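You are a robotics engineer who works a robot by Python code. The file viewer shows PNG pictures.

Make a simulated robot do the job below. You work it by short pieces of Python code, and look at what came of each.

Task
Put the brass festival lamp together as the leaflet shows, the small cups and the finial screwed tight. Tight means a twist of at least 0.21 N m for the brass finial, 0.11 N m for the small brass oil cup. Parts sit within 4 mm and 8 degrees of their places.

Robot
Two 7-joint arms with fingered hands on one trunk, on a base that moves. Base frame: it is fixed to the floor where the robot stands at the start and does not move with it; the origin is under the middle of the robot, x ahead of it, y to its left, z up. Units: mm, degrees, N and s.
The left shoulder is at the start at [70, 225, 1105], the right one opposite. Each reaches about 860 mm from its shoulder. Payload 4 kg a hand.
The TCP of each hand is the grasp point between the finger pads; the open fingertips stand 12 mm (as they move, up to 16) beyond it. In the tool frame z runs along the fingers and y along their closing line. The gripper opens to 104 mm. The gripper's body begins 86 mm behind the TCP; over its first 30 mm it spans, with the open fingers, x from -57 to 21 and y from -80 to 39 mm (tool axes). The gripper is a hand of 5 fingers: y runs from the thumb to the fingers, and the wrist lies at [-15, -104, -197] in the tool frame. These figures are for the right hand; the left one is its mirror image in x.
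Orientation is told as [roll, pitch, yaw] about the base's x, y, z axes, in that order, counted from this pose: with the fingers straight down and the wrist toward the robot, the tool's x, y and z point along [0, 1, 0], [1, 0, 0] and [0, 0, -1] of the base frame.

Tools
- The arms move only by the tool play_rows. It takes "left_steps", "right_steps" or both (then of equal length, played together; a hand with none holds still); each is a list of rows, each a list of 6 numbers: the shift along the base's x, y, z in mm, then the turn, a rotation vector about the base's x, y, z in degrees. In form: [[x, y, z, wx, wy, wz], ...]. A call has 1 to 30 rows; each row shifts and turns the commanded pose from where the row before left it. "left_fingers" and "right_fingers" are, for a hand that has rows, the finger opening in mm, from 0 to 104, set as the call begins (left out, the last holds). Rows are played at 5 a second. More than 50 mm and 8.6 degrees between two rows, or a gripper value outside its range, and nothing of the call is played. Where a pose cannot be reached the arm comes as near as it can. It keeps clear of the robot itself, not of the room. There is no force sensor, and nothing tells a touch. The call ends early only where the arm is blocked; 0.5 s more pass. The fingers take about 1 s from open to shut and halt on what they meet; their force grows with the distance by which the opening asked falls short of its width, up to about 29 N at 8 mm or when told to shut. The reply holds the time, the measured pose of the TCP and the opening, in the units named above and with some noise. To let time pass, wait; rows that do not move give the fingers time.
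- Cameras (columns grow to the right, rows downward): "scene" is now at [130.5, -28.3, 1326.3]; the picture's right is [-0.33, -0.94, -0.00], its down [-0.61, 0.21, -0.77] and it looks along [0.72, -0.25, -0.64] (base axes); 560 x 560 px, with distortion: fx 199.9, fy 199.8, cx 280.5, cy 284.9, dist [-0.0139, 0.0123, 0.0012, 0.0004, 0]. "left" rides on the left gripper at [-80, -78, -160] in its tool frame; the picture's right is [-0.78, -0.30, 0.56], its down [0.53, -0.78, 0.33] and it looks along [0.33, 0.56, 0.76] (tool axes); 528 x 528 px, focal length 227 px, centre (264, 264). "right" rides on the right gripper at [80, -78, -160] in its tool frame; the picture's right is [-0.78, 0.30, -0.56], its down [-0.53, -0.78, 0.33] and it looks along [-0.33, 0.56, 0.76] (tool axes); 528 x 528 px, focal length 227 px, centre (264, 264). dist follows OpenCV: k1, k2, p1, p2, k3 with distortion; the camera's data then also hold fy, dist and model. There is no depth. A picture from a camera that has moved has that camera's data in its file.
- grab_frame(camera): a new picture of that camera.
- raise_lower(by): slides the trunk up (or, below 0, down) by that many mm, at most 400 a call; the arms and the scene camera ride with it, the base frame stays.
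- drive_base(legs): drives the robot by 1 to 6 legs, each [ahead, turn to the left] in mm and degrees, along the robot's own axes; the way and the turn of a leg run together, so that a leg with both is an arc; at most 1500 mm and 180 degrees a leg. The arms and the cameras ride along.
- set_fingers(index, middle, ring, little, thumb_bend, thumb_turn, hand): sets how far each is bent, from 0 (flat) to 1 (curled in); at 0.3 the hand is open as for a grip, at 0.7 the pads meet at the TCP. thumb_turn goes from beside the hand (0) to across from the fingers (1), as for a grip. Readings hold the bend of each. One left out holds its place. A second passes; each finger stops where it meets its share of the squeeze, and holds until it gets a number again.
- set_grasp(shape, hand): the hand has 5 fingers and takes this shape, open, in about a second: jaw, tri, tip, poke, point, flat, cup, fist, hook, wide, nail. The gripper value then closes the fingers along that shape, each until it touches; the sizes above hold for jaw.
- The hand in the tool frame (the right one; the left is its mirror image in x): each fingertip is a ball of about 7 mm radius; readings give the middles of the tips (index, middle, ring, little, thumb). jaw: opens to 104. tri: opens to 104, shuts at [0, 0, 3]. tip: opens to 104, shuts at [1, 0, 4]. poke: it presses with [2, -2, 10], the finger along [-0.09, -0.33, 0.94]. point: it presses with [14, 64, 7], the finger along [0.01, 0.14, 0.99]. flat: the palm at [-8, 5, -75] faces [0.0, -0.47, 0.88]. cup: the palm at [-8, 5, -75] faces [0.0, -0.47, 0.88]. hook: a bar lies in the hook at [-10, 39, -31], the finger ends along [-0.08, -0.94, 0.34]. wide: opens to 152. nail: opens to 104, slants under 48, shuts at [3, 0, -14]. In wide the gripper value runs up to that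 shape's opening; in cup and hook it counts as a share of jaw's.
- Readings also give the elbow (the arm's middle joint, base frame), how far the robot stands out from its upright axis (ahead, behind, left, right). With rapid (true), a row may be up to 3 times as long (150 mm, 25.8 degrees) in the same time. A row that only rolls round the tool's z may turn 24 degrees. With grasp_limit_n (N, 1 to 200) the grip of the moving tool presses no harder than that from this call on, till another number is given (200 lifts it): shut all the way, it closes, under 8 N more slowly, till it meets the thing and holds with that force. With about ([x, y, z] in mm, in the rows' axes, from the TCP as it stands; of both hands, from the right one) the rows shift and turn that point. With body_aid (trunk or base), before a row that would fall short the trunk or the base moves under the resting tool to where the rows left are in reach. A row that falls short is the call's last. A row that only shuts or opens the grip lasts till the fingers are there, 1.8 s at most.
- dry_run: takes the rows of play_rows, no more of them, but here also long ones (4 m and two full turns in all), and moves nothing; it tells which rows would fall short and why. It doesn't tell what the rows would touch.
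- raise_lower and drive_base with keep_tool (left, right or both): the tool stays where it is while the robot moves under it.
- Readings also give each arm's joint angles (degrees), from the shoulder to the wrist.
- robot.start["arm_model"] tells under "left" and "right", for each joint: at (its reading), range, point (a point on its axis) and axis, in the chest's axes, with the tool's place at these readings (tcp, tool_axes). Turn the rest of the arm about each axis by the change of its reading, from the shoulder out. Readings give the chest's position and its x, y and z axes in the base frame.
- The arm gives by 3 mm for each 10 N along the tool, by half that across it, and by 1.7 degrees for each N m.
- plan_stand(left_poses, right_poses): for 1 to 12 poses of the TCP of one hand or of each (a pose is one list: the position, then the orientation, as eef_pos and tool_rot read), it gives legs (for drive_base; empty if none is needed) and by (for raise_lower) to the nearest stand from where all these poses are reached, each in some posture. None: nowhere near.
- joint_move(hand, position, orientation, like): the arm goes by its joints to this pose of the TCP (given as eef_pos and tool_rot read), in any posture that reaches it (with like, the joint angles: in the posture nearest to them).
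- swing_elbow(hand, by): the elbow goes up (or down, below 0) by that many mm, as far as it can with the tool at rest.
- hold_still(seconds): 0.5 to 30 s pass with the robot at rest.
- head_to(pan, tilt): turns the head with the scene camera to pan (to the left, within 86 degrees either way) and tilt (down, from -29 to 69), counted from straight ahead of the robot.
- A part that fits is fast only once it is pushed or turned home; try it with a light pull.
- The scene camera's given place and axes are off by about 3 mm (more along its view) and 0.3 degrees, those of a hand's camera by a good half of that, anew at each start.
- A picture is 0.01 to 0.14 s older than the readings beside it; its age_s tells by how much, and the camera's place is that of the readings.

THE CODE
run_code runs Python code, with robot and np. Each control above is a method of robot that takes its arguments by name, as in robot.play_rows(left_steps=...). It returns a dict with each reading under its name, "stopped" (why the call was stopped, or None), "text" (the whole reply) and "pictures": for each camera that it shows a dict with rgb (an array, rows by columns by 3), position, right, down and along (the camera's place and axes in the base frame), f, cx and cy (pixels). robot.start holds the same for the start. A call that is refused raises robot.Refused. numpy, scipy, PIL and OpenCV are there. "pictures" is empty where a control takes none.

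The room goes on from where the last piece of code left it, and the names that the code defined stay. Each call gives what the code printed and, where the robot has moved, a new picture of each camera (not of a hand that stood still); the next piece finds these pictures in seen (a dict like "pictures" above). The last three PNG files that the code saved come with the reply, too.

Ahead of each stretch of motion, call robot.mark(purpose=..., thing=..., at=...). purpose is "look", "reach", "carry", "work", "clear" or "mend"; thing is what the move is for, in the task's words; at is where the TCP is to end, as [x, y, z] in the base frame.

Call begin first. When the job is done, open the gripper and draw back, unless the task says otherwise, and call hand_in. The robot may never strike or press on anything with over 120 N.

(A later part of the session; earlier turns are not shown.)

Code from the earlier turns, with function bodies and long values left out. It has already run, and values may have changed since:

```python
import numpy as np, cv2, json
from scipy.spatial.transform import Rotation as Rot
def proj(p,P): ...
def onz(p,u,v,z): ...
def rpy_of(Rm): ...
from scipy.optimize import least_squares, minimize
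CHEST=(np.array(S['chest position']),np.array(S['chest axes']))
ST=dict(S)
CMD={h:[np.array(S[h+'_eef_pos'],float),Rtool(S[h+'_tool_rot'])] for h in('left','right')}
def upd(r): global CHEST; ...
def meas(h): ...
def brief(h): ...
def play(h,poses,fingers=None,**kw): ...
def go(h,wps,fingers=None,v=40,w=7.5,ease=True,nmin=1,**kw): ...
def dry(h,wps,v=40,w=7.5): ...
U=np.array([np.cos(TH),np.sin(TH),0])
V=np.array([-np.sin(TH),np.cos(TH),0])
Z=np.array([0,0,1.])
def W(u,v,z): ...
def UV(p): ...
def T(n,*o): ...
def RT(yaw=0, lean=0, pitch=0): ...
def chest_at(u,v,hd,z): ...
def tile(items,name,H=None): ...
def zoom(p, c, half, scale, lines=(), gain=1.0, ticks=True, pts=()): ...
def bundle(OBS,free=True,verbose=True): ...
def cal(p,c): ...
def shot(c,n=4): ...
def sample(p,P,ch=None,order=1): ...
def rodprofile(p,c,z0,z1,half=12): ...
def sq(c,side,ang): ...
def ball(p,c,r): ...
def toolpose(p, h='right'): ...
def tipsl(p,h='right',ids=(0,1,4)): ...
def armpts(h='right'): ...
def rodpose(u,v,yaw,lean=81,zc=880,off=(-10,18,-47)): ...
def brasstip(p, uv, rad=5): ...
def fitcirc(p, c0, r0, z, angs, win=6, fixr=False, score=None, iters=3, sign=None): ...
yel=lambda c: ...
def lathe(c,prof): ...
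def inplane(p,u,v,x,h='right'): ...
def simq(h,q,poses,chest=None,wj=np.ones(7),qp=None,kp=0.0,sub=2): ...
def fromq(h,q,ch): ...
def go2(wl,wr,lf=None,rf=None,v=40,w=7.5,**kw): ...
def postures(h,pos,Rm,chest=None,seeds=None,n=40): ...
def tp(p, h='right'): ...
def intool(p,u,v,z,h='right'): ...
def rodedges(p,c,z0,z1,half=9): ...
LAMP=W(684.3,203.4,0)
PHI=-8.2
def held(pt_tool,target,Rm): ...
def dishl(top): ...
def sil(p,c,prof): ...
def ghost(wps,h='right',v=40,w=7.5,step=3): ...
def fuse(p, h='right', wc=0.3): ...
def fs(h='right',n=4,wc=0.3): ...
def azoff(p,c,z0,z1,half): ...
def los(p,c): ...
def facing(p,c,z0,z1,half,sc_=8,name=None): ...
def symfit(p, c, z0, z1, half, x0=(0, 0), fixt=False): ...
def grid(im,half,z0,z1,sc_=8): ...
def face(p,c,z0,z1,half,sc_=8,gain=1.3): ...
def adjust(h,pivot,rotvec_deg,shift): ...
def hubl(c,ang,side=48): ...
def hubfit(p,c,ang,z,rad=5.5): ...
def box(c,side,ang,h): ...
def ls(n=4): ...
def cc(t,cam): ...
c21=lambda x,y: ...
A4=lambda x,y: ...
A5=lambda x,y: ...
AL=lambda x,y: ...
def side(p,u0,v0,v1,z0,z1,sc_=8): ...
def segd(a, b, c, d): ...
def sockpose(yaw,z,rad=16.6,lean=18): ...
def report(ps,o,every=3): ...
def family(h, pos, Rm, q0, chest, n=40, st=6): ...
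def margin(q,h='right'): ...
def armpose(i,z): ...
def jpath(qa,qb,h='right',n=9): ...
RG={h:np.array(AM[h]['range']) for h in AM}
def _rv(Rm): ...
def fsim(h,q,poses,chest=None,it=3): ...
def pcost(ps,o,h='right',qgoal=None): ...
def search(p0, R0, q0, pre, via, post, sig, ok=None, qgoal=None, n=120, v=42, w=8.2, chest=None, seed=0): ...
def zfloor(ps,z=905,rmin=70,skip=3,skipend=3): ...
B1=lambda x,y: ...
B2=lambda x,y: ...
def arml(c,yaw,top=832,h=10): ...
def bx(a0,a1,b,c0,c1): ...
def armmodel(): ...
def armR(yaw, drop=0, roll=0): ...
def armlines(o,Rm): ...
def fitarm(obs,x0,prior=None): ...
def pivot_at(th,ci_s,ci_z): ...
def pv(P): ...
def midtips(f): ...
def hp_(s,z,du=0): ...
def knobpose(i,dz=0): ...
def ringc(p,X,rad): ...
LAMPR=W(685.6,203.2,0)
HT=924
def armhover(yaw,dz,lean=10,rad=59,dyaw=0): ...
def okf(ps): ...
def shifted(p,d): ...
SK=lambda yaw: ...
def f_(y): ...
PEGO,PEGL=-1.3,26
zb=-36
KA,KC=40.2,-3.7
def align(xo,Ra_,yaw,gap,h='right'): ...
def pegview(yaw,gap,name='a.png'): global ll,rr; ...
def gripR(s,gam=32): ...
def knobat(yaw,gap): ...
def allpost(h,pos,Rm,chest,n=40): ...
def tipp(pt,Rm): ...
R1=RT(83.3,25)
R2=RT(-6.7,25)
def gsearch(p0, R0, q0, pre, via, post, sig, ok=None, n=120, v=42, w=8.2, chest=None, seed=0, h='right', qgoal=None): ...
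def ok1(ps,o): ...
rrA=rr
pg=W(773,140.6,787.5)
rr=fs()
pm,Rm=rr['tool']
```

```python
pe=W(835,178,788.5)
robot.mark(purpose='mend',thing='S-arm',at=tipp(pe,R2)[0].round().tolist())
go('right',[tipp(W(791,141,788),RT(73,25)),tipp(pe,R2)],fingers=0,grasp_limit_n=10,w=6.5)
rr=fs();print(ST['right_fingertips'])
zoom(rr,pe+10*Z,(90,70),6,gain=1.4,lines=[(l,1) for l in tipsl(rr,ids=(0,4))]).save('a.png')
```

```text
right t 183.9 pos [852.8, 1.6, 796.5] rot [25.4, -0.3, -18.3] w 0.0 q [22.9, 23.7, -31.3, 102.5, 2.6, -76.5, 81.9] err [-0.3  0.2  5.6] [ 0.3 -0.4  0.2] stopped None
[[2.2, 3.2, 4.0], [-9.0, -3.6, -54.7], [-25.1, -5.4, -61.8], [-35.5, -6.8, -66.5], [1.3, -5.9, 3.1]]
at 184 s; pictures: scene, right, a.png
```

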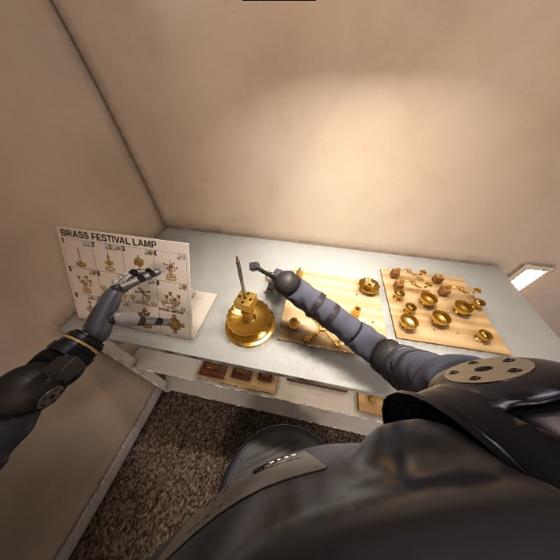

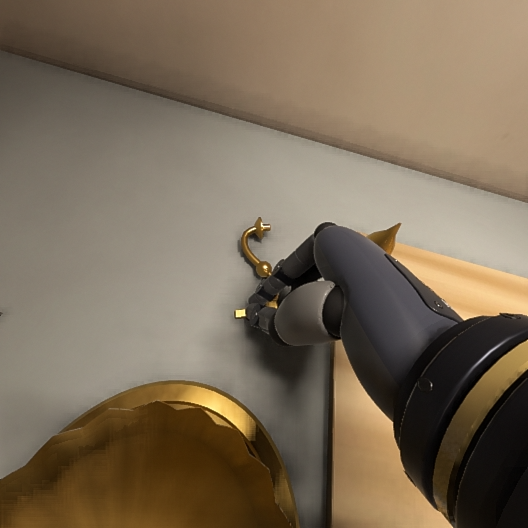

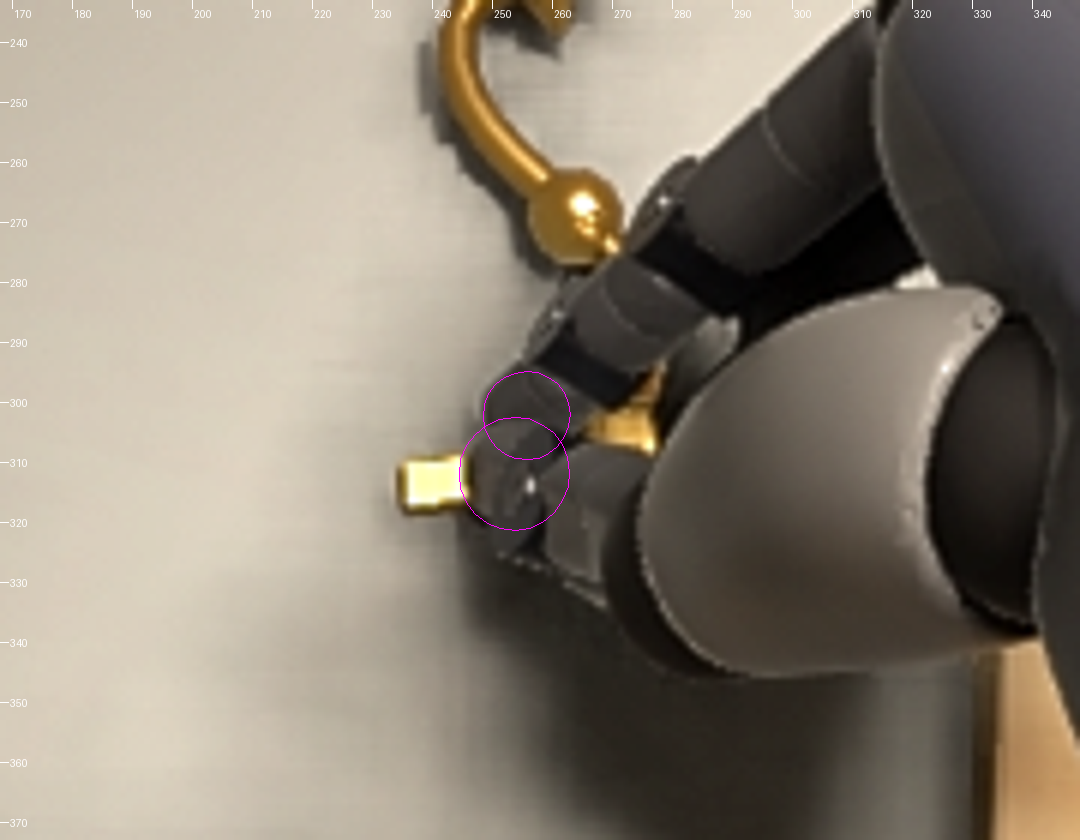

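```python
rrB=rr
zoom(rr,(258,262),(50,60),8,gain=1.4).save('a.png')
for zz in(788,791):
    print([UV(onz(rr,u,v,zz+dz)).tolist() for (u,v,dz) in[(263.7,269,0),(234.3,313.5,-1),(252,258.5,0),(244,240,0),(270,275,0)]])
```

```text
[[876.2899838244497, 178.89612787887046, 788.0], [825.5212178712277, 194.69219871304472, 787.0], [884.8316832354313, 192.66696507997509, 788.0], [904.9989859334377, 205.88431394127386, 788.0], [871.4407948405069, 171.6247374568963, 788.0]]
[[874.3461990238812, 179.04781050440792, 791.0], [824.4008430556215, 194.59010627631054, 790.0], [882.7503737047574, 192.5969317941596, 791.0], [902.5929748735886, 205.60147612472025, 791.0], [869.5750838955216, 171.8934923366959, 791.0]]
at 184 s; pictures: a.png
```

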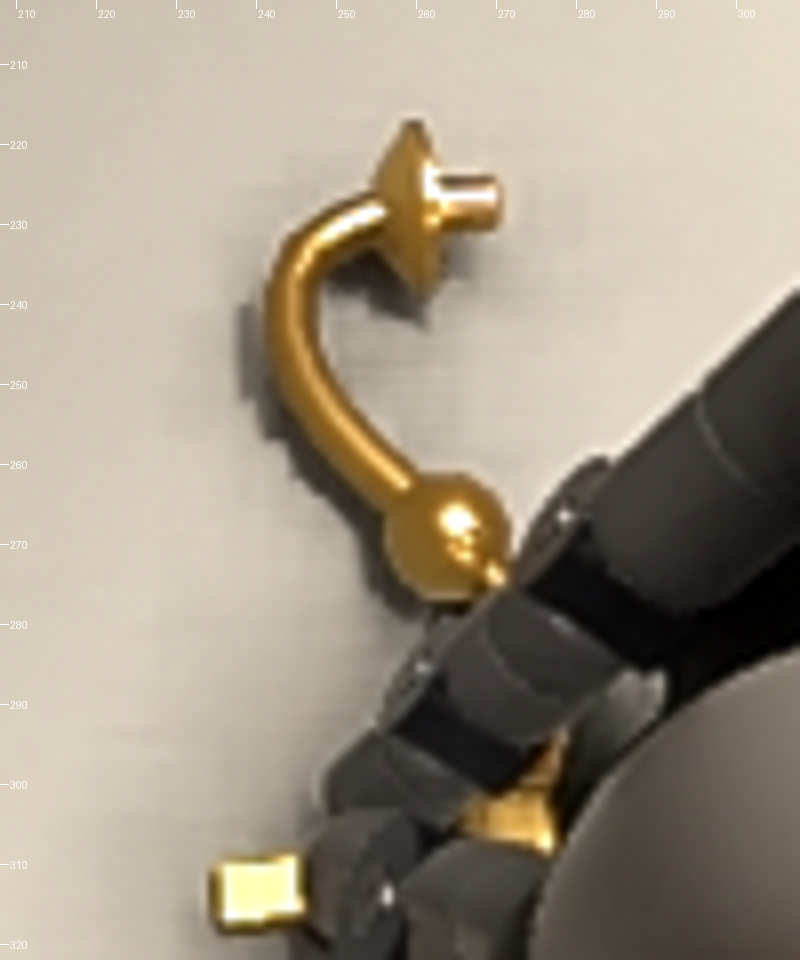

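```python
kn=W(876,179,788.3);Rp=RT(132,0)
def trip(pt,Rm): return (pt-Rm@np.array([0,0,2.8]),Rm)
wA=[tipp(pe+25*Z+3*U,RT(-3,24)),(W(858,175,850),RT(60,12))]
wB=[trip(kn+55*Z,RT(115,3)),trip(kn+22*Z,Rp)]
ps,o=ghost(wA+wB+[trip(kn,Rp)])
robot.mark(purpose='mend',thing='S-arm',at=wB[-1][0].round().tolist())
go('right',wA,grasp_limit_n=12)
upd(robot.set_grasp(shape='tri',hand='right'))
go('right',wB,fingers=30)
rr=fs();print(ST['right_fingertips'])
zoom(rr,kn+8*Z,(70,60),8,gain=1.4,lines=[(l,1) for l in tipsl(rr)]+[ball(rr,kn,7.5)]).save('a.png')
```

```text
rows 21 maxerr 0.0 margin [ 90.8  41.5 100.   31.7  77.9  25.9  77.2] min|J6| 64.0 elbow zmin 892 end [ 62.7  18.5 -47.   33.7  85.8 -87.6 -94.8] [ 710.4  -73.3 1027.3]
right t 186.6 pos [876.2, -3.1, 851.6] rot [12.0, 0.1, 48.2] w 0.0 q [44.6, 35.7, -37.4, 85.2, 61.9, -67.6, 3.2] err [0.5 1.1 1.6] [-0.1  0.1  0. ] stopped None
right t 190.3 pos [893.7, -3.1, 814.7] rot [0.1, -0.1, 120.3] w 30.1 q [62.7, 19.6, -43.8, 38.4, 83.6, -90.4, -91.2] err [-0.4  0.8  1.6] [0.  0.1 0.1] stopped None
[[8.6, 21.8, 4.2], [-8.9, 21.4, 3.8], [-25.5, -6.9, -54.3], [-35.4, -7.3, -61.6], [0.0, -22.4, 2.7]]
at 190 s; pictures: scene, right, a.png
```

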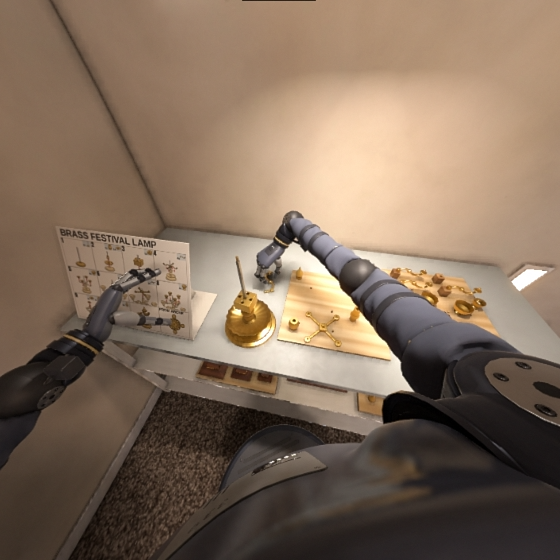

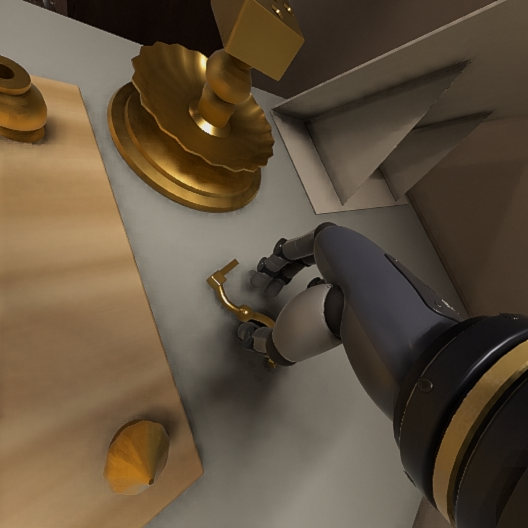

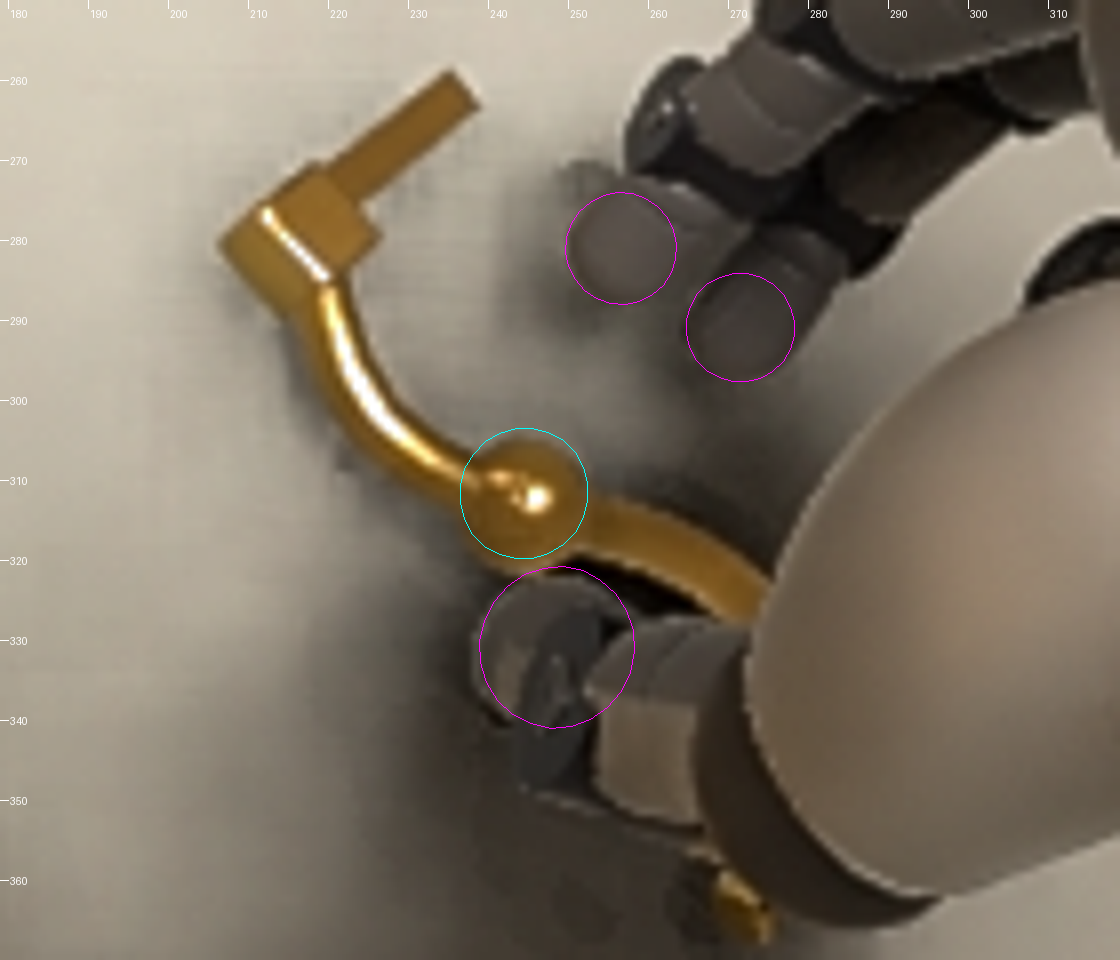

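```python
rrC=rr;rB=shifted(rrB,1.7*Z);rC=shifted(rr,0.5*Z)
K=T('knob',(rB,263.7,269),(rC,244.5,313.2))
T('pegtip',(rB,234.3,313.5),(rC,237,260.7))
print(UV(rr['tool'][0]),UV(meas('right')[0]),UV(CMD['right'][0]))
```

```text
knob [877.3 178.8 788.1] [[0.0, 0.0], [0.0, 0.0]]
pegtip [826.4 194.5 785.5] [[0.2, 0.4], [0.4, 0.2]]
[875.4 179.1 813.8] [875.4 179.7 814.7] [876.  179.  813.1]
at 190 s; pictures: none, as the robot has not moved
```

```python
tg=W(877.6,178.6,788.9)
robot.mark(purpose='mend',thing='S-arm',at=tg.round().tolist())
go('right',[(tg,Rp,8)],fingers=26)
rr=fs(wc=0);pm,Rm=rr['tool'];print(UV(pm))
for i in(0,1,4):print(UV(pm+Rm@ST['right_fingertips'][i]))
zoom(rr,K,(50,45),10,gain=1.6,lines=[(l,1) for l in tipsl(rr)]+[ball(rr,K,7.5)]).save('a.png')
```

```text
right t 191.6 pos [894.5, -4.6, 792.1] rot [0.0, 0.0, 120.2] w 27.6 q [62.7, 17.6, -43.8, 32.5, 82.8, -88.6, -95.5] err [-1.1  0.   3.2] [0. 0. 0.] stopped None
[877.3 178.1 792. ]
[857.9 186.9 788.5]
[870.9 200.1 789.2]
[891.5 163.9 788.6]
at 192 s; pictures: scene, right, a.png
```

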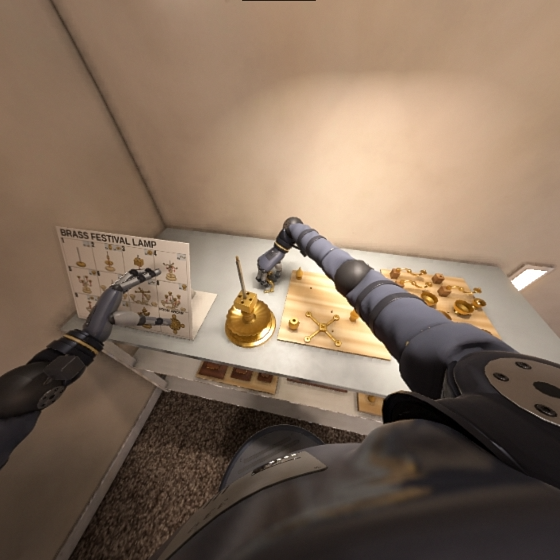

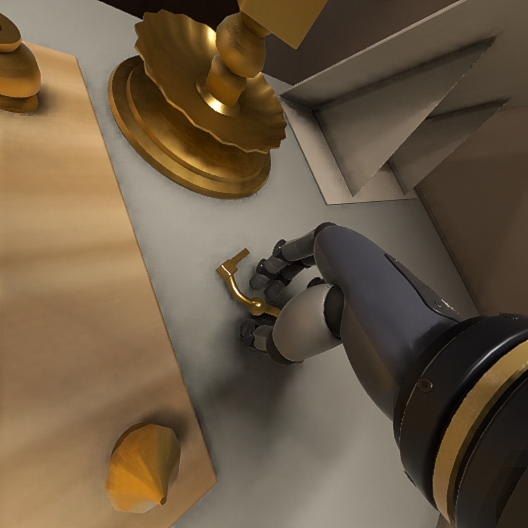

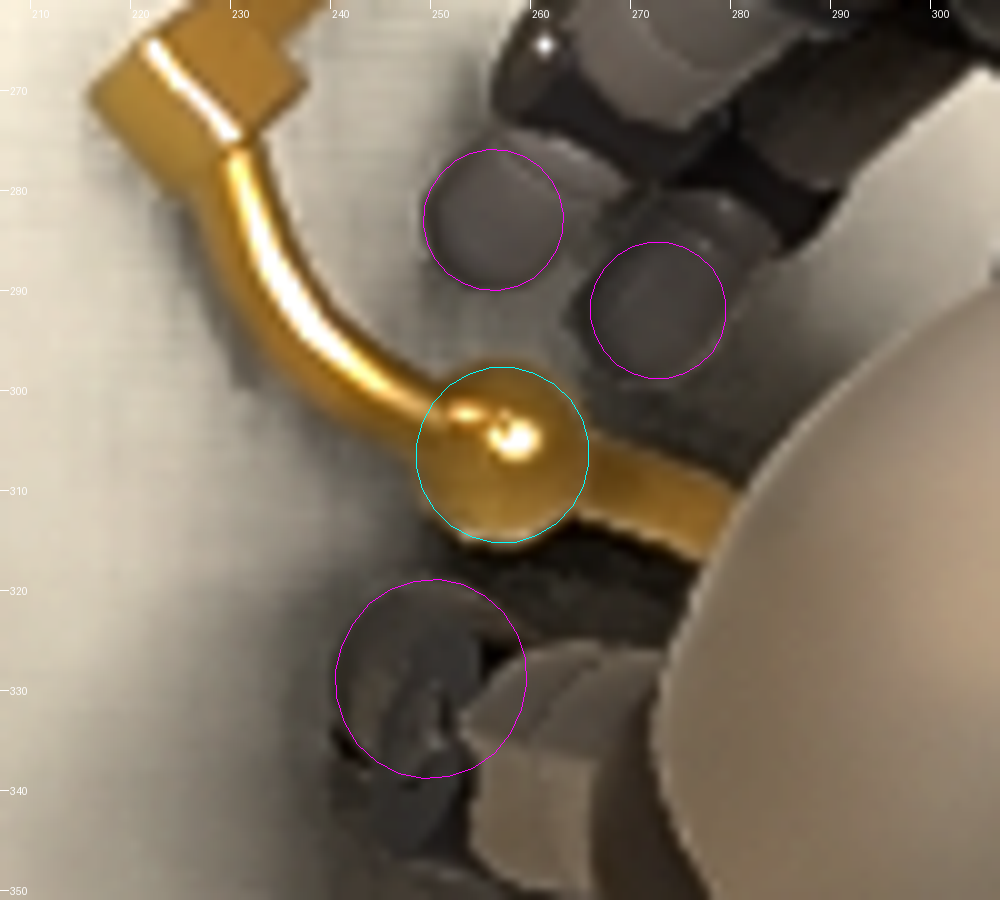

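```python
play('right',[(tg-1.2*Z,Rp)]*3,fingers=0,grasp_limit_n=12);brief('right')
rr=fs(wc=0);pm,Rm=rr['tool'];print(UV(pm),ST['right_fingertips'])
for i in(0,1,4):print(UV(pm+Rm@ST['right_fingertips'][i]))
zoom(rr,K,(50,45),10,gain=1.6,lines=[(l,1) for l in tipsl(rr)]+[ball(rr,K,7.5)]).save('a.png')
```

```text
right t 192.7 pos [895.7, -5.7, 794.8] rot [-0.2, 0.1, 120.2] w 6.6 q [62.6, 17.8, -43.9, 33.1, 82.7, -88.6, -95.1] err [ 0.1 -1.1  7.1] [ 0.  -0.2  0. ] stopped None
[878.1 177.8 793.7] [[9.0, 9.5, 4.3], [-9.4, 9.6, 4.1], [-25.5, -6.9, -54.3], [-35.4, -7.3, -61.6], [0.2, -17.4, 5.3]]
[865.1 178.9 789.3]
[878.7 191.2 789.6]
[889.6 164.8 788.4]
at 193 s; pictures: scene, right, a.png
```

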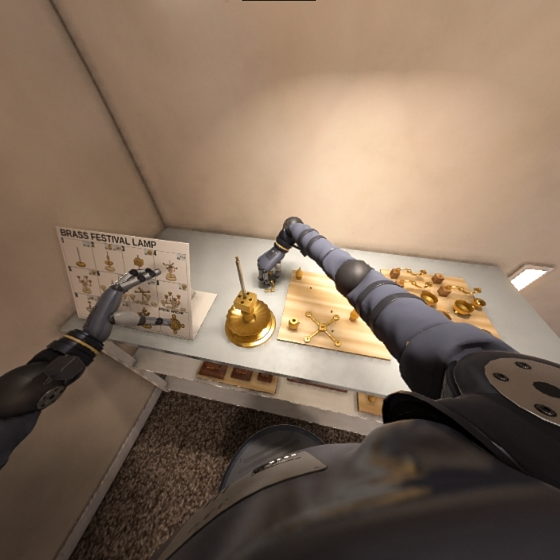

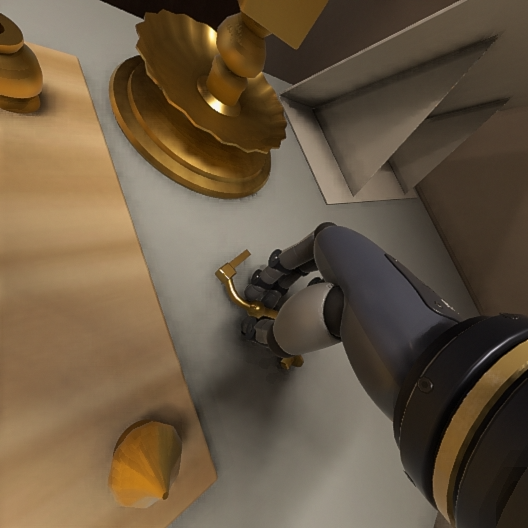

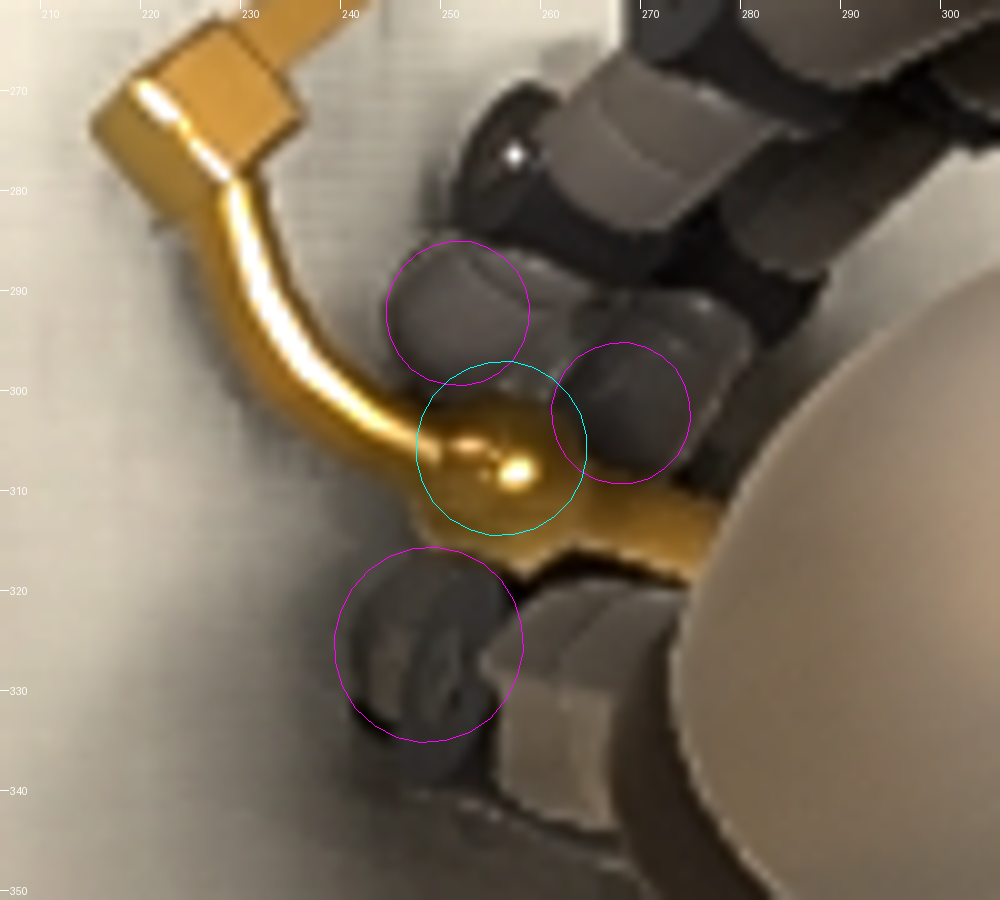

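```python
p0=CMD['right'][0]
robot.mark(purpose='mend',thing='S-arm',at=(p0+30*Z).round().tolist())
play('right',[(p0+z*Z,Rp) for z in(2,4,5,6,8,12,18,24,30)],fingers=0,grasp_limit_n=12);brief('right')
rr=fs(wc=0);pm,Rm=rr['tool'];print(UV(pm),ST['right_fingertips'])
zoom(rr,(256,300),(55,60),8,gain=1.6,lines=[(l,1) for l in tipsl(rr)]+[ball(rr,pm+Rm@np.array([0,-1,4.5]),7.8)]).save('a.png')
```

```text
right t 194.9 pos [896.1, -4.5, 819.4] rot [0.0, 0.0, 120.3] w 5.6 q [63.1, 19.5, -43.0, 38.1, 83.0, -91.0, -91.2] err [0.5 0.1 1.7] [0.  0.  0.1] stopped None
[878.1 179.1 818.7] [[9.1, 7.8, 3.7], [-8.3, 8.8, 3.7], [-24.9, -5.1, -65.1], [-37.4, -5.3, -70.6], [-0.3, -14.0, 3.5]]
at 195 s; pictures: scene, right, a.png
```

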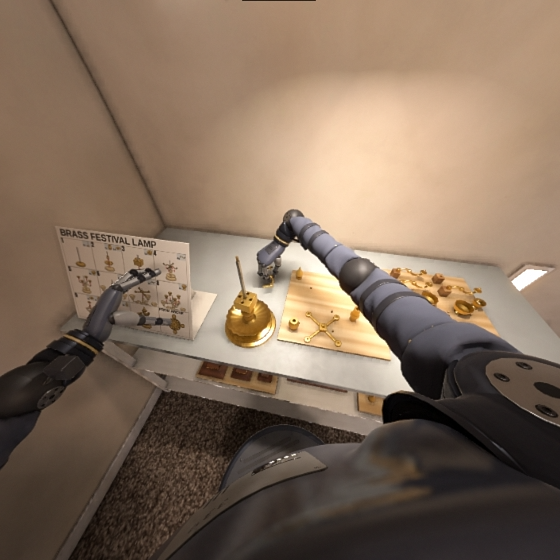

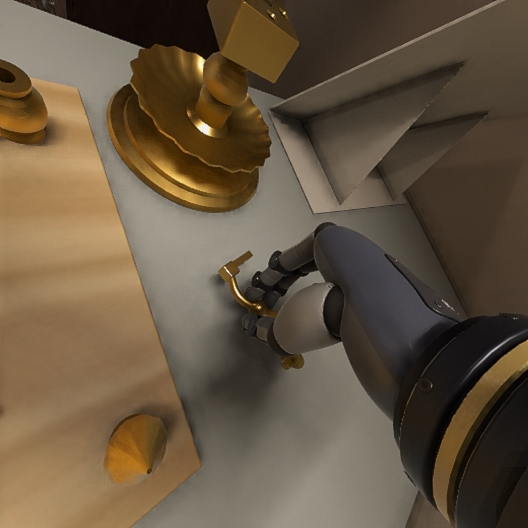

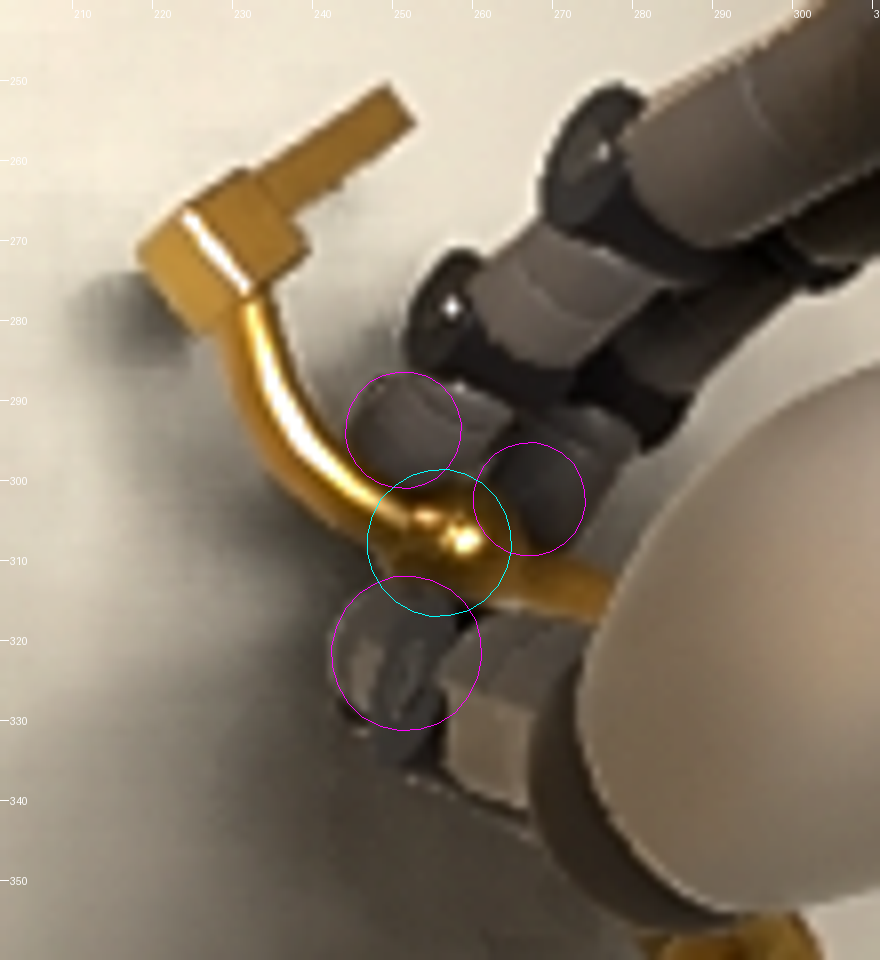

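```python
zoom(rr,(290,360),(22,18),16,gain=1.8).save('a.png')
def fitpose(obs,o0,R0,prior=None):
    def f(x):
        Rm=Rot.from_rotvec(np.radians(x[3:])).as_matrix()@R0;o=o0+x[:3]
        res=[(proj(p,o+Rm@np.array(m,float))-[u,v])/s for p,m,u,v,s in obs]
        return np.concatenate(res+([prior(o,Rm)] if prior else []))
    s=least_squares(f,np.zeros(6));return o0+s.x[:3],Rot.from_rotvec(np.radians(s.x[3:])).as_matrix()@R0,s.fun
G0=gripR(-1,17);R0=Rm@G0.T;KM=np.array([KA,0,KC]);o0=pm+Rm@np.array([-1,-1.5,4.3])-R0@KM
obs=[(rr,(PEGO,0,-36),251,253,1),(rr,(-5.5,-5.5,0),218,271.5,1),(rr,(-5.5,5.5,0),223.5,265.8,1),(rr,(5.5,5.5,0),232.5,277,1),(rr,(-5.5,5.5,-10),231,261,1),(rr,(5.5,5.5,-10),239.7,271,1),(rr,KM,257.5,308,.7)]
oA,RA,e=fitpose(obs,o0,R0,lambda o,R_:np.r_[((Rm.T@(o+R_@KM-pm))[2]-4.3)/1.0,Rot.from_matrix(R_@R0.T).as_rotvec()*57.3/8])
print(e.round(1));print(Rm.T@(oA+RA@KM-pm),np.degrees(Rot.from_matrix(Rm.T@RA@R0.T@Rm).as_rotvec()))
zoom(rr,(260,310),(55,65),8,gain=1.6,lines=armlines(oA,RA)).save('b.png')
```

```text
[-0.6 -0.1  0.6 -0.2  0.   0.9 -0.6  0.   0.7 -0.3  0.  -0.3 -0.2 -0.  -0.2  0.1 -0.4 -0.8]
[-1.2 -0.6  4.1] [ 1.  -2.9  6.1]
at 195 s; pictures: a.png, b.png
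```

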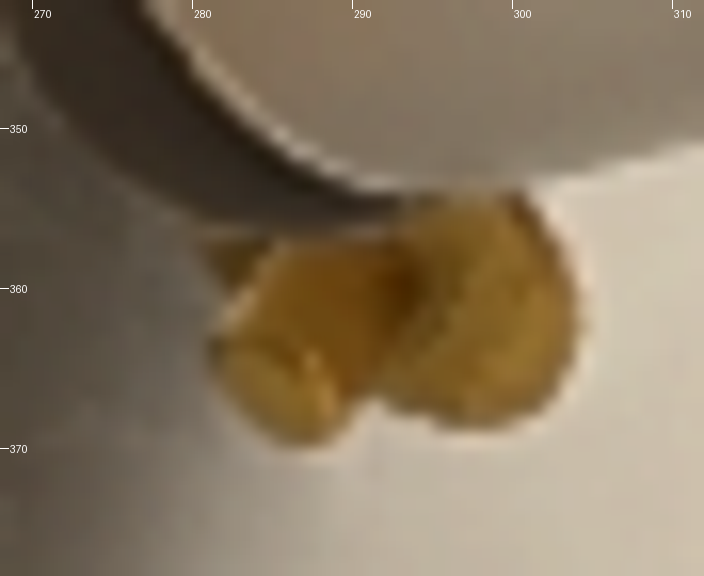

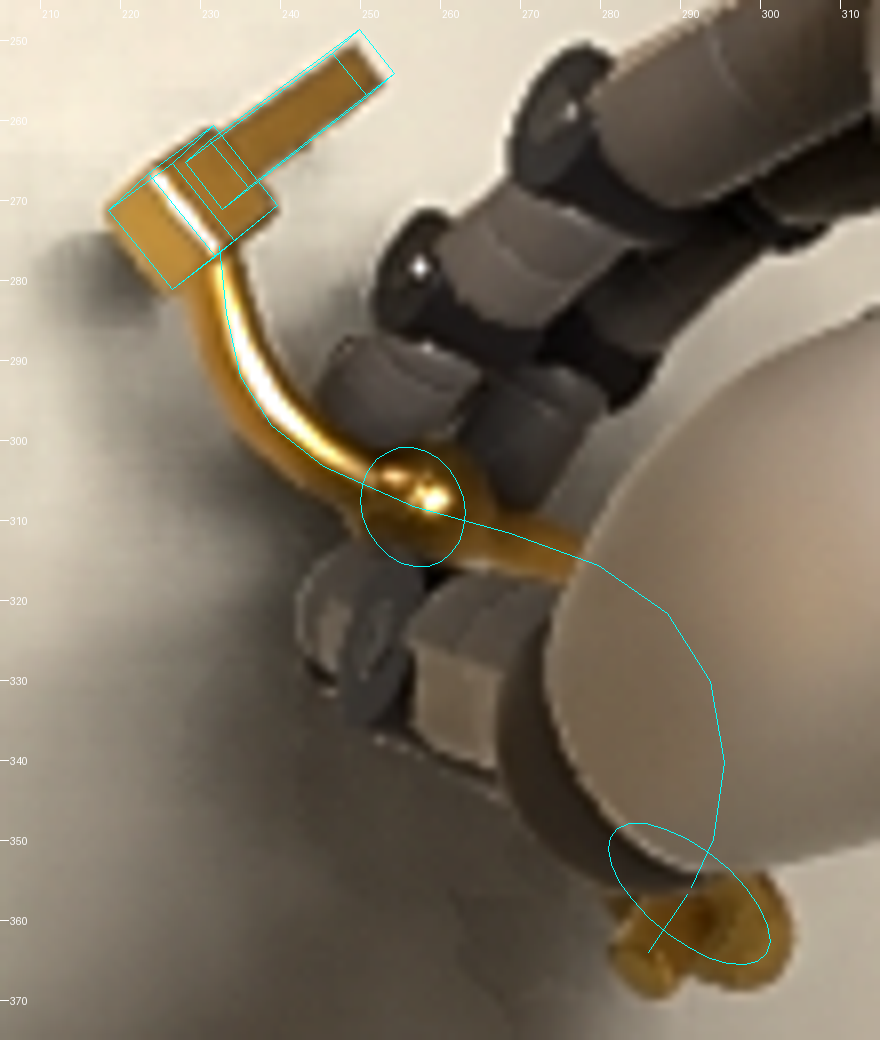

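```python
GR=(Rm.T@(oA-pm),Rm.T@RA)
def toolfor(yaw,gap,G=None,off=np.zeros(3)):
    G=G or GR;Ra=armR(yaw);o=SK(yaw)+(gap-zb)*Z-Ra@np.array([PEGO,0,0])+off;Rt=Ra@G[1].T
    return o-Rt@G[0],Rt
pf,Rf=toolfor(261.8,14);print(UV(pf),rpy_of(Rf))
qn=np.array(ST['right_joint angles']);pc=CMD['right'][0]
for cz in(1280,1340):
    ch=chest_at(238,-1,32.6,cz)
    for q,pts in allpost('right',*toolfor(261.8,-26),ch,30):
        m=np.minimum(q-RG['right'][:,0],RG['right'][:,1]-q).min()
        if m>3:print(cz,q.round(),'elb',pts[3].round(),'wr',pts[5].round(),round(m))
for (bu,bv,hd,cz) in[(238,-1,32.6,1320),(238,-1,10,1300),(160,-51,32.6,1250)]:
    ch=chest_at(bu,bv,hd,cz)
    f_=family('right',*toolfor(261.8,-26),[-22,-4,-16,125,10,-48,120],ch,n=12,st=10)
    print(bu,bv,hd,cz)
    for q,pts in sorted(f_,key=lambda x:x[0][0])[::3]:print('   ',q.round(),'elb',pts[3].round())
```

```text
[628.6 207.2 970.2] [ 90.1  66.9 -23. ]
1280 [-19.   5. -21. 124.   8. -49. 141.] elb [ 356. -222.  963.] wr [ 536.   24. 1020.] 20
1280 [   3.   35.  -51.  124.   -9.  -49. -168.] elb [ 537. -286. 1002.] wr [ 536.   24. 1020.] 4
1280 [  61.   40. -117.  124.  -19.  -62. -111.] elb [ 716. -197. 1144.] wr [ 536.   24. 1020.] 20
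1340 [-20.   6. -21. 114.  10. -37. 139.] elb [ 355. -228. 1024.] wr [ 536.   24. 1020.] 29
1340 [ -24.   -8.  -10.  114. -161.   41.  -66.] elb [ 295. -171. 1034.] wr [ 536.   24. 1020.] 3
1340 [   2.   34.  -54.  114.  -16.  -40. -162.] elb [ 527. -284. 1057.] wr [ 536.   24. 1020.] 10
1340 [ 27.  41. -85. 114. 155.  48.  49.] elb [ 629. -259. 1109.] wr [ 536.   24. 1020.] 9
1340 [  47.   40. -108.  114.  -27.  -55. -113.] elb [ 683. -215. 1153.] wr [ 536.   24. 1020.] 30
1340 [  66.   30. -134.  114.  -26.  -64.  -92.] elb [ 721. -137. 1210.] wr [ 536.   24. 1020.] 13
238 -1 32.6 1320
    [-25. -20.  -3. 117.  21. -49. 101.] elb [ 261. -120. 1031.]
    [-23.  -4. -13. 117.  15. -43. 123.] elb [ 310. -188. 1010.]
    [-18.   9. -23. 117.   7. -40. 145.] elb [ 371. -238. 1004.]
    [-12.  21. -35. 117.  -3. -40. 168.] elb [ 438. -270. 1012.]
238 -1 10 1300
    [-17. -19. -22. 107.  16. -55. 103.] elb [ 256. -108.  999.]
    [ -9.  -5. -33. 107.  14. -50. 124.] elb [ 306. -179.  973.]
    [  1.   7. -46. 107.  11. -47. 146.] elb [ 371. -234.  971.]
    [ 13.  16. -60. 107.   7. -44. 167.] elb [ 440. -269.  989.]
160 -51 32.6 1250
    [ -6. -21.  -2. 115.  13. -63. 112.] elb [ 267. -110.  941.]
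    [ -3.  -3. -14. 115.  13. -59. 132.] elb [ 327. -182.  920.]
    [  2.  12. -26. 115.  12. -55. 153.] elb [ 400. -239.  927.]
at 195 s; pictures: none, as the robot has not moved
```

```python
ch=chest_at(238,-1,32.6,1320);p0=pc+160*Z
def ok1(ps,o):
    P=np.array([p for p,_ in ps])[2:-4]
    return np.clip(950-P[:,2],0,None).sum()*2+np.clip(140-np.linalg.norm((P-LAMP)[:,:2],axis=1),0,None).sum()*2
qg=np.array([-18,9,-23,117,7,-40,143.])
best=None
for seed,via in enumerate([[(W(790,70,980),RT(45,10)),(W(700,60,990),RT(-10,50))],[(W(820,90,980),RT(20,5)),(W(720,60,1000),RT(-10,60))]]):
    wps,ps3,o3=gsearch(p0,Rp,qn,[],via,[(pf-55*V+15*Z,Rf),(pf,Rf)],(25,12),ok1,n=150,chest=ch,qgoal=qg,seed=seed)
    report(ps3,o3,3);c=pcost(ps3,o3,'right',qg)+ok1(ps3,o3)
    if best is None or c<best[0]:best=(c,wps)
```

```text
cost 71.1 rows 31
[883. 170. 978.] yaw 128 [ 61.  21. -42.  41.  83. -89. -88.] elb [ 713.  -93. 1184.] fore-rod 273 cam-rod 242 e 0.0
[918. 115. 977.] yaw 103 [ 53.  33. -37.  55.  83. -79. -67.] elb [ 708. -168. 1162.] fore-rod 328 cam-rod 262 e 0.0
[953.  61. 976.] yaw 79 [ 45.  41. -32.  64.  79. -68. -46.] elb [ 694. -225. 1153.] fore-rod 371 cam-rod 281 e 0.0
[987.   7. 975.] yaw 54 [ 40.  48. -30.  70.  70. -59. -21.] elb [ 681. -266. 1155.] fore-rod 402 cam-rod 301 e 0.0
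[939. -26. 979.] yaw 33 [ 26.  57. -24.  87.  65. -57.  13.] elb [ 648. -328. 1159.] fore-rod 401 cam-rod 299 e 0.0
[871. -54. 983.] yaw 13 [  6.  67. -14. 104.  63. -53.  48.] elb [ 608. -390. 1189.] fore-rod 401 cam-rod 309 e 0.0
[803. -82. 987.] yaw -5 [-33.  76.  13. 118.  61. -46.  82.] elb [ 570. -437. 1246.] fore-rod 414 cam-rod 335 e 0.2
[ 735. -110.  991.] yaw -24 [-49.  57.  32. 130.  58. -59.  97.] elb [ 469. -454. 1193.] fore-rod 439 cam-rod 373 e 0.0
[688. -10. 989.] yaw -27 [-36.  46.  11. 137.  45. -57. 122.] elb [ 451. -418. 1126.] fore-rod 375 cam-rod 323 e 0.1
[645. 108. 986.] yaw -19 [-26.  21.  -9. 135.  23. -54. 135.] elb [ 382. -316. 1035.] fore-rod 300 cam-rod 249 e 0.1
[629. 207. 970.] yaw -11 [-20.   3. -19. 124.   9. -49. 137.] elb [ 345. -213. 1003.] fore-rod 232 cam-rod 168 e 0.0
[629. 207. 970.] yaw -11 [-20.   3. -19. 124.   9. -49. 137.] elb [ 345. -213. 1003.] fore-rod 232 cam-rod 168 e 0.0
cost 62.5 rows 30
[871. 174. 983.] yaw 128 [ 60.  22. -42.  45.  84. -90. -85.] elb [ 712.  -98. 1179.] fore-rod 270 cam-rod 234 e 0.0
[ 834.  144. 1013.] yaw 104 [ 47.  35. -35.  76.  85. -81. -50.] elb [ 695. -190. 1143.] fore-rod 294 cam-rod 219 e 0.0
[ 796.  114. 1044.] yaw 80 [ 35.  46. -29.  99.  80. -72. -16.] elb [ 670. -264. 1137.] fore-rod 301 cam-rod 224 e 0.0
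[ 768.   81. 1053.] yaw 60 [ 26.  53. -23. 110.  78. -69.  11.] elb [ 647. -314. 1144.] fore-rod 320 cam-rod 243 e 0.0
[ 749.   44. 1041.] yaw 45 [ 16.  59. -17. 111.  84. -67.  29.] elb [ 624. -352. 1155.] fore-rod 346 cam-rod 266 e 0.0
[ 731.    7. 1029.] yaw 32 [  1.  65.  -8. 112.  93. -63.  44.] elb [ 597. -392. 1178.] fore-rod 378 cam-rod 295 e 0.0
[ 712.  -30. 1017.] yaw 21 [-20.  69.   5. 113. 102. -58.  57.] elb [ 567. -425. 1206.] fore-rod 414 cam-rod 334 e 0.0
[ 693.  -68. 1005.] yaw 9 [-40.  65.  20. 113. 108. -59.  70.] elb [ 522. -446. 1208.] fore-rod 454 cam-rod 383 e 0.0
[663.  26. 995.] yaw -1 [-35.  63.   0. 128.  76. -32. 114.] elb [ 518. -437. 1185.] fore-rod 374 cam-rod 319 e 0.0
[630. 147. 986.] yaw -11 [-24.  18. -17. 132.  15. -47. 145.] elb [ 376. -295. 1025.] fore-rod 280 cam-rod 225 e 0.0
[629. 207. 970.] yaw -11 [-18.   8. -23. 124.   6. -48. 145.] elb [ 369. -231. 1003.] fore-rod 232 cam-rod 168 e 0.0
at 195 s; pictures: none, as the robot has not moved
```

```python
robot.mark(purpose='mend',thing='S-arm',at=(pc+160*Z).round().tolist())
r=upd(robot.raise_lower(by=160,keep_tool='left'));print(r['stopped'],CHEST[0])
CMD['right'][0]=CMD['right'][0]+160*Z
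brief('right');brief('left')
qn=np.array(ST['right_joint angles'])
def ok2(ps,o):
    P=np.array([p for p,_ in ps]);return ok1(ps,o)+np.linalg.norm(np.diff(P,axis=0),axis=1).sum()*0.05
wps,ps3,o3=gsearch(*CMD['right'],qn,[],[(W(790,90,1010),RT(60,15)),(W(700,20,1000),RT(10,65))],[(pf-55*V+12*Z,Rf),(pf,Rf)],(20,10),ok2,n=200,qgoal=qg,seed=3)
report(ps3,o3,3)
r=dry('right',wps,42,8.2)
```

```text
None [ 232.1  -49.7 1318.7]
right t 198.0 pos [895.4, -5.1, 978.7] rot [0.0, 0.0, 120.3] w 5.6 q [63.4, 20.0, -45.1, 38.4, 84.9, -90.3, -91.0] err [-0.2 -0.5  1. ] [0.  0.  0.1] stopped None
left t 198.0 pos [654.5, 238.1, 1003.7] rot [-49.2, -37.3, 18.1] w 103.8 q [5.5, 49.6, -38.4, 109.0, 37.7, 6.6, 40.7] err [ 2.4  0.3 -0.1] [-0.   0.1 -0.1] stopped None
cost 87.8 rows 30
[876. 176. 984.] yaw 128 [ 61.  23. -44.  45.  85. -88. -85.] elb [ 714. -100. 1182.] fore-rod 272 cam-rod 235 e 0.0
[ 865.  159. 1021.] yaw 104 [ 49.  36. -37.  76.  83. -74. -53.] elb [ 701. -190. 1152.] fore-rod 297 cam-rod 215 e 0.0
[ 846.  137. 1040.] yaw 82 [ 41.  44. -33.  92.  76. -66. -23.] elb [ 683. -244. 1144.] fore-rod 297 cam-rod 207 e 0.0
[ 814.  109. 1028.] yaw 62 [ 32.  49. -29.  99.  76. -64.   1.] elb [ 662. -283. 1138.] fore-rod 303 cam-rod 215 e 0.0
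[ 782.   80. 1017.] yaw 44 [ 22.  54. -24. 106.  76. -61.  25.] elb [ 636. -324. 1139.] fore-rod 314 cam-rod 229 e 0.0
[ 750.   52. 1006.] yaw 29 [  8.  60. -17. 113.  77. -56.  49.] elb [ 606. -367. 1151.] fore-rod 331 cam-rod 248 e 0.0
[718.  23. 995.] yaw 14 [-10.  65.  -9. 119.  79. -49.  71.] elb [ 575. -406. 1176.] fore-rod 355 cam-rod 275 e 0.0
[686.  -5. 983.] yaw -2 [-32.  67.   5. 124.  79. -43.  92.] elb [ 541. -436. 1201.] fore-rod 382 cam-rod 311 e 0.0
[656.  26. 978.] yaw -14 [-34.  57.   0. 131.  59. -40. 123.] elb [ 496. -430. 1157.] fore-rod 364 cam-rod 306 e 0.1
[630. 146. 982.] yaw -11 [-25.  17. -16. 132.  15. -48. 143.] elb [ 371. -293. 1023.] fore-rod 280 cam-rod 225 e 0.1
[629. 207. 970.] yaw -11 [-18.   7. -22. 124.   7. -49. 143.] elb [ 365. -228. 1001.] fore-rod 232 cam-rod 168 e 0.0
every row is in reach
right fingertips at the last pose, as now bent (base frame): [[668.0, 75.0, 966.0], [654.0, 81.0, 959.0], [608.0, 25.0, 964.0], [596.0, 25.0, 960.0], [653.0, 81.0, 983.0]]
at 198 s; pictures: scene, right
```

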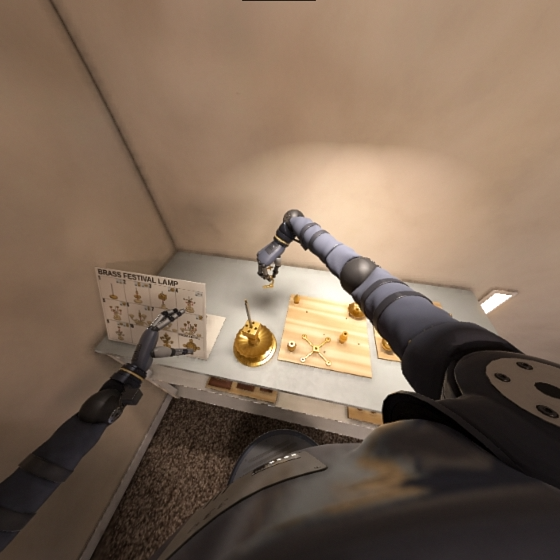

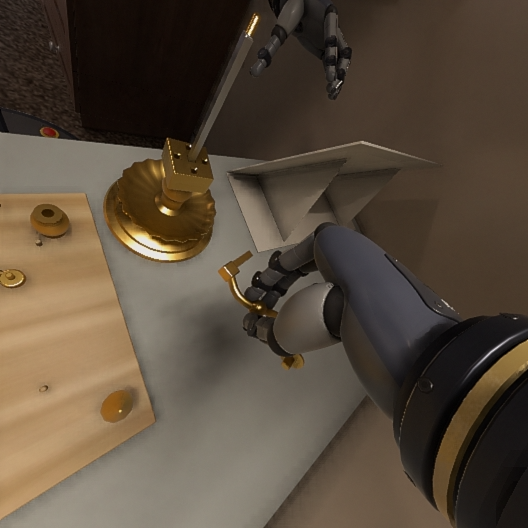

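```python
Rfa=armR(261.8);pre=(pf+28*Rfa[:,1]+8*Rfa[:,0]+4*Z,Rf)
print(UV(pre[0]))
robot.mark(purpose='carry',thing='S-arm',at=pre[0].round().tolist())
go('right',wps[:2]+[(pf-70*V+12*Z-6*U,Rf),pre],v=42,w=8.2)
rr=fs();ll=shifted(shot('left'),LAMPR-LAMP);sc=shot('scene')
pm,Rm=rr['tool'];oA,RA=pm+Rm@GR[0],Rm@GR[1]
hl=[(l,1) for l in hubl(LAMPR+HT*Z,PHI)]
zoom(rr,oA+RA@np.array([20,0,-25]),(75,70),7,gain=1.5,lines=armlines(oA,RA)+hl).save('a.png')
zoom(ll,oA+RA@np.array([20,0,-25]),(75,65),7,gain=1.5,lines=armlines(oA,RA)+hl).save('b.png')
```

```text
[616.7 180.6 974.2]
right t 204.5 pos [639.7, 50.8, 974.3] rot [90.0, 66.9, -22.5] w 5.7 q [-23.8, 8.7, -19.7, 128.7, 9.5, -47.8, 140.5] err [-0.9  0.1  0.1] [-0.   0.1  0.6] stopped None
at 204 s; pictures: scene, right, a.png, b.png
```

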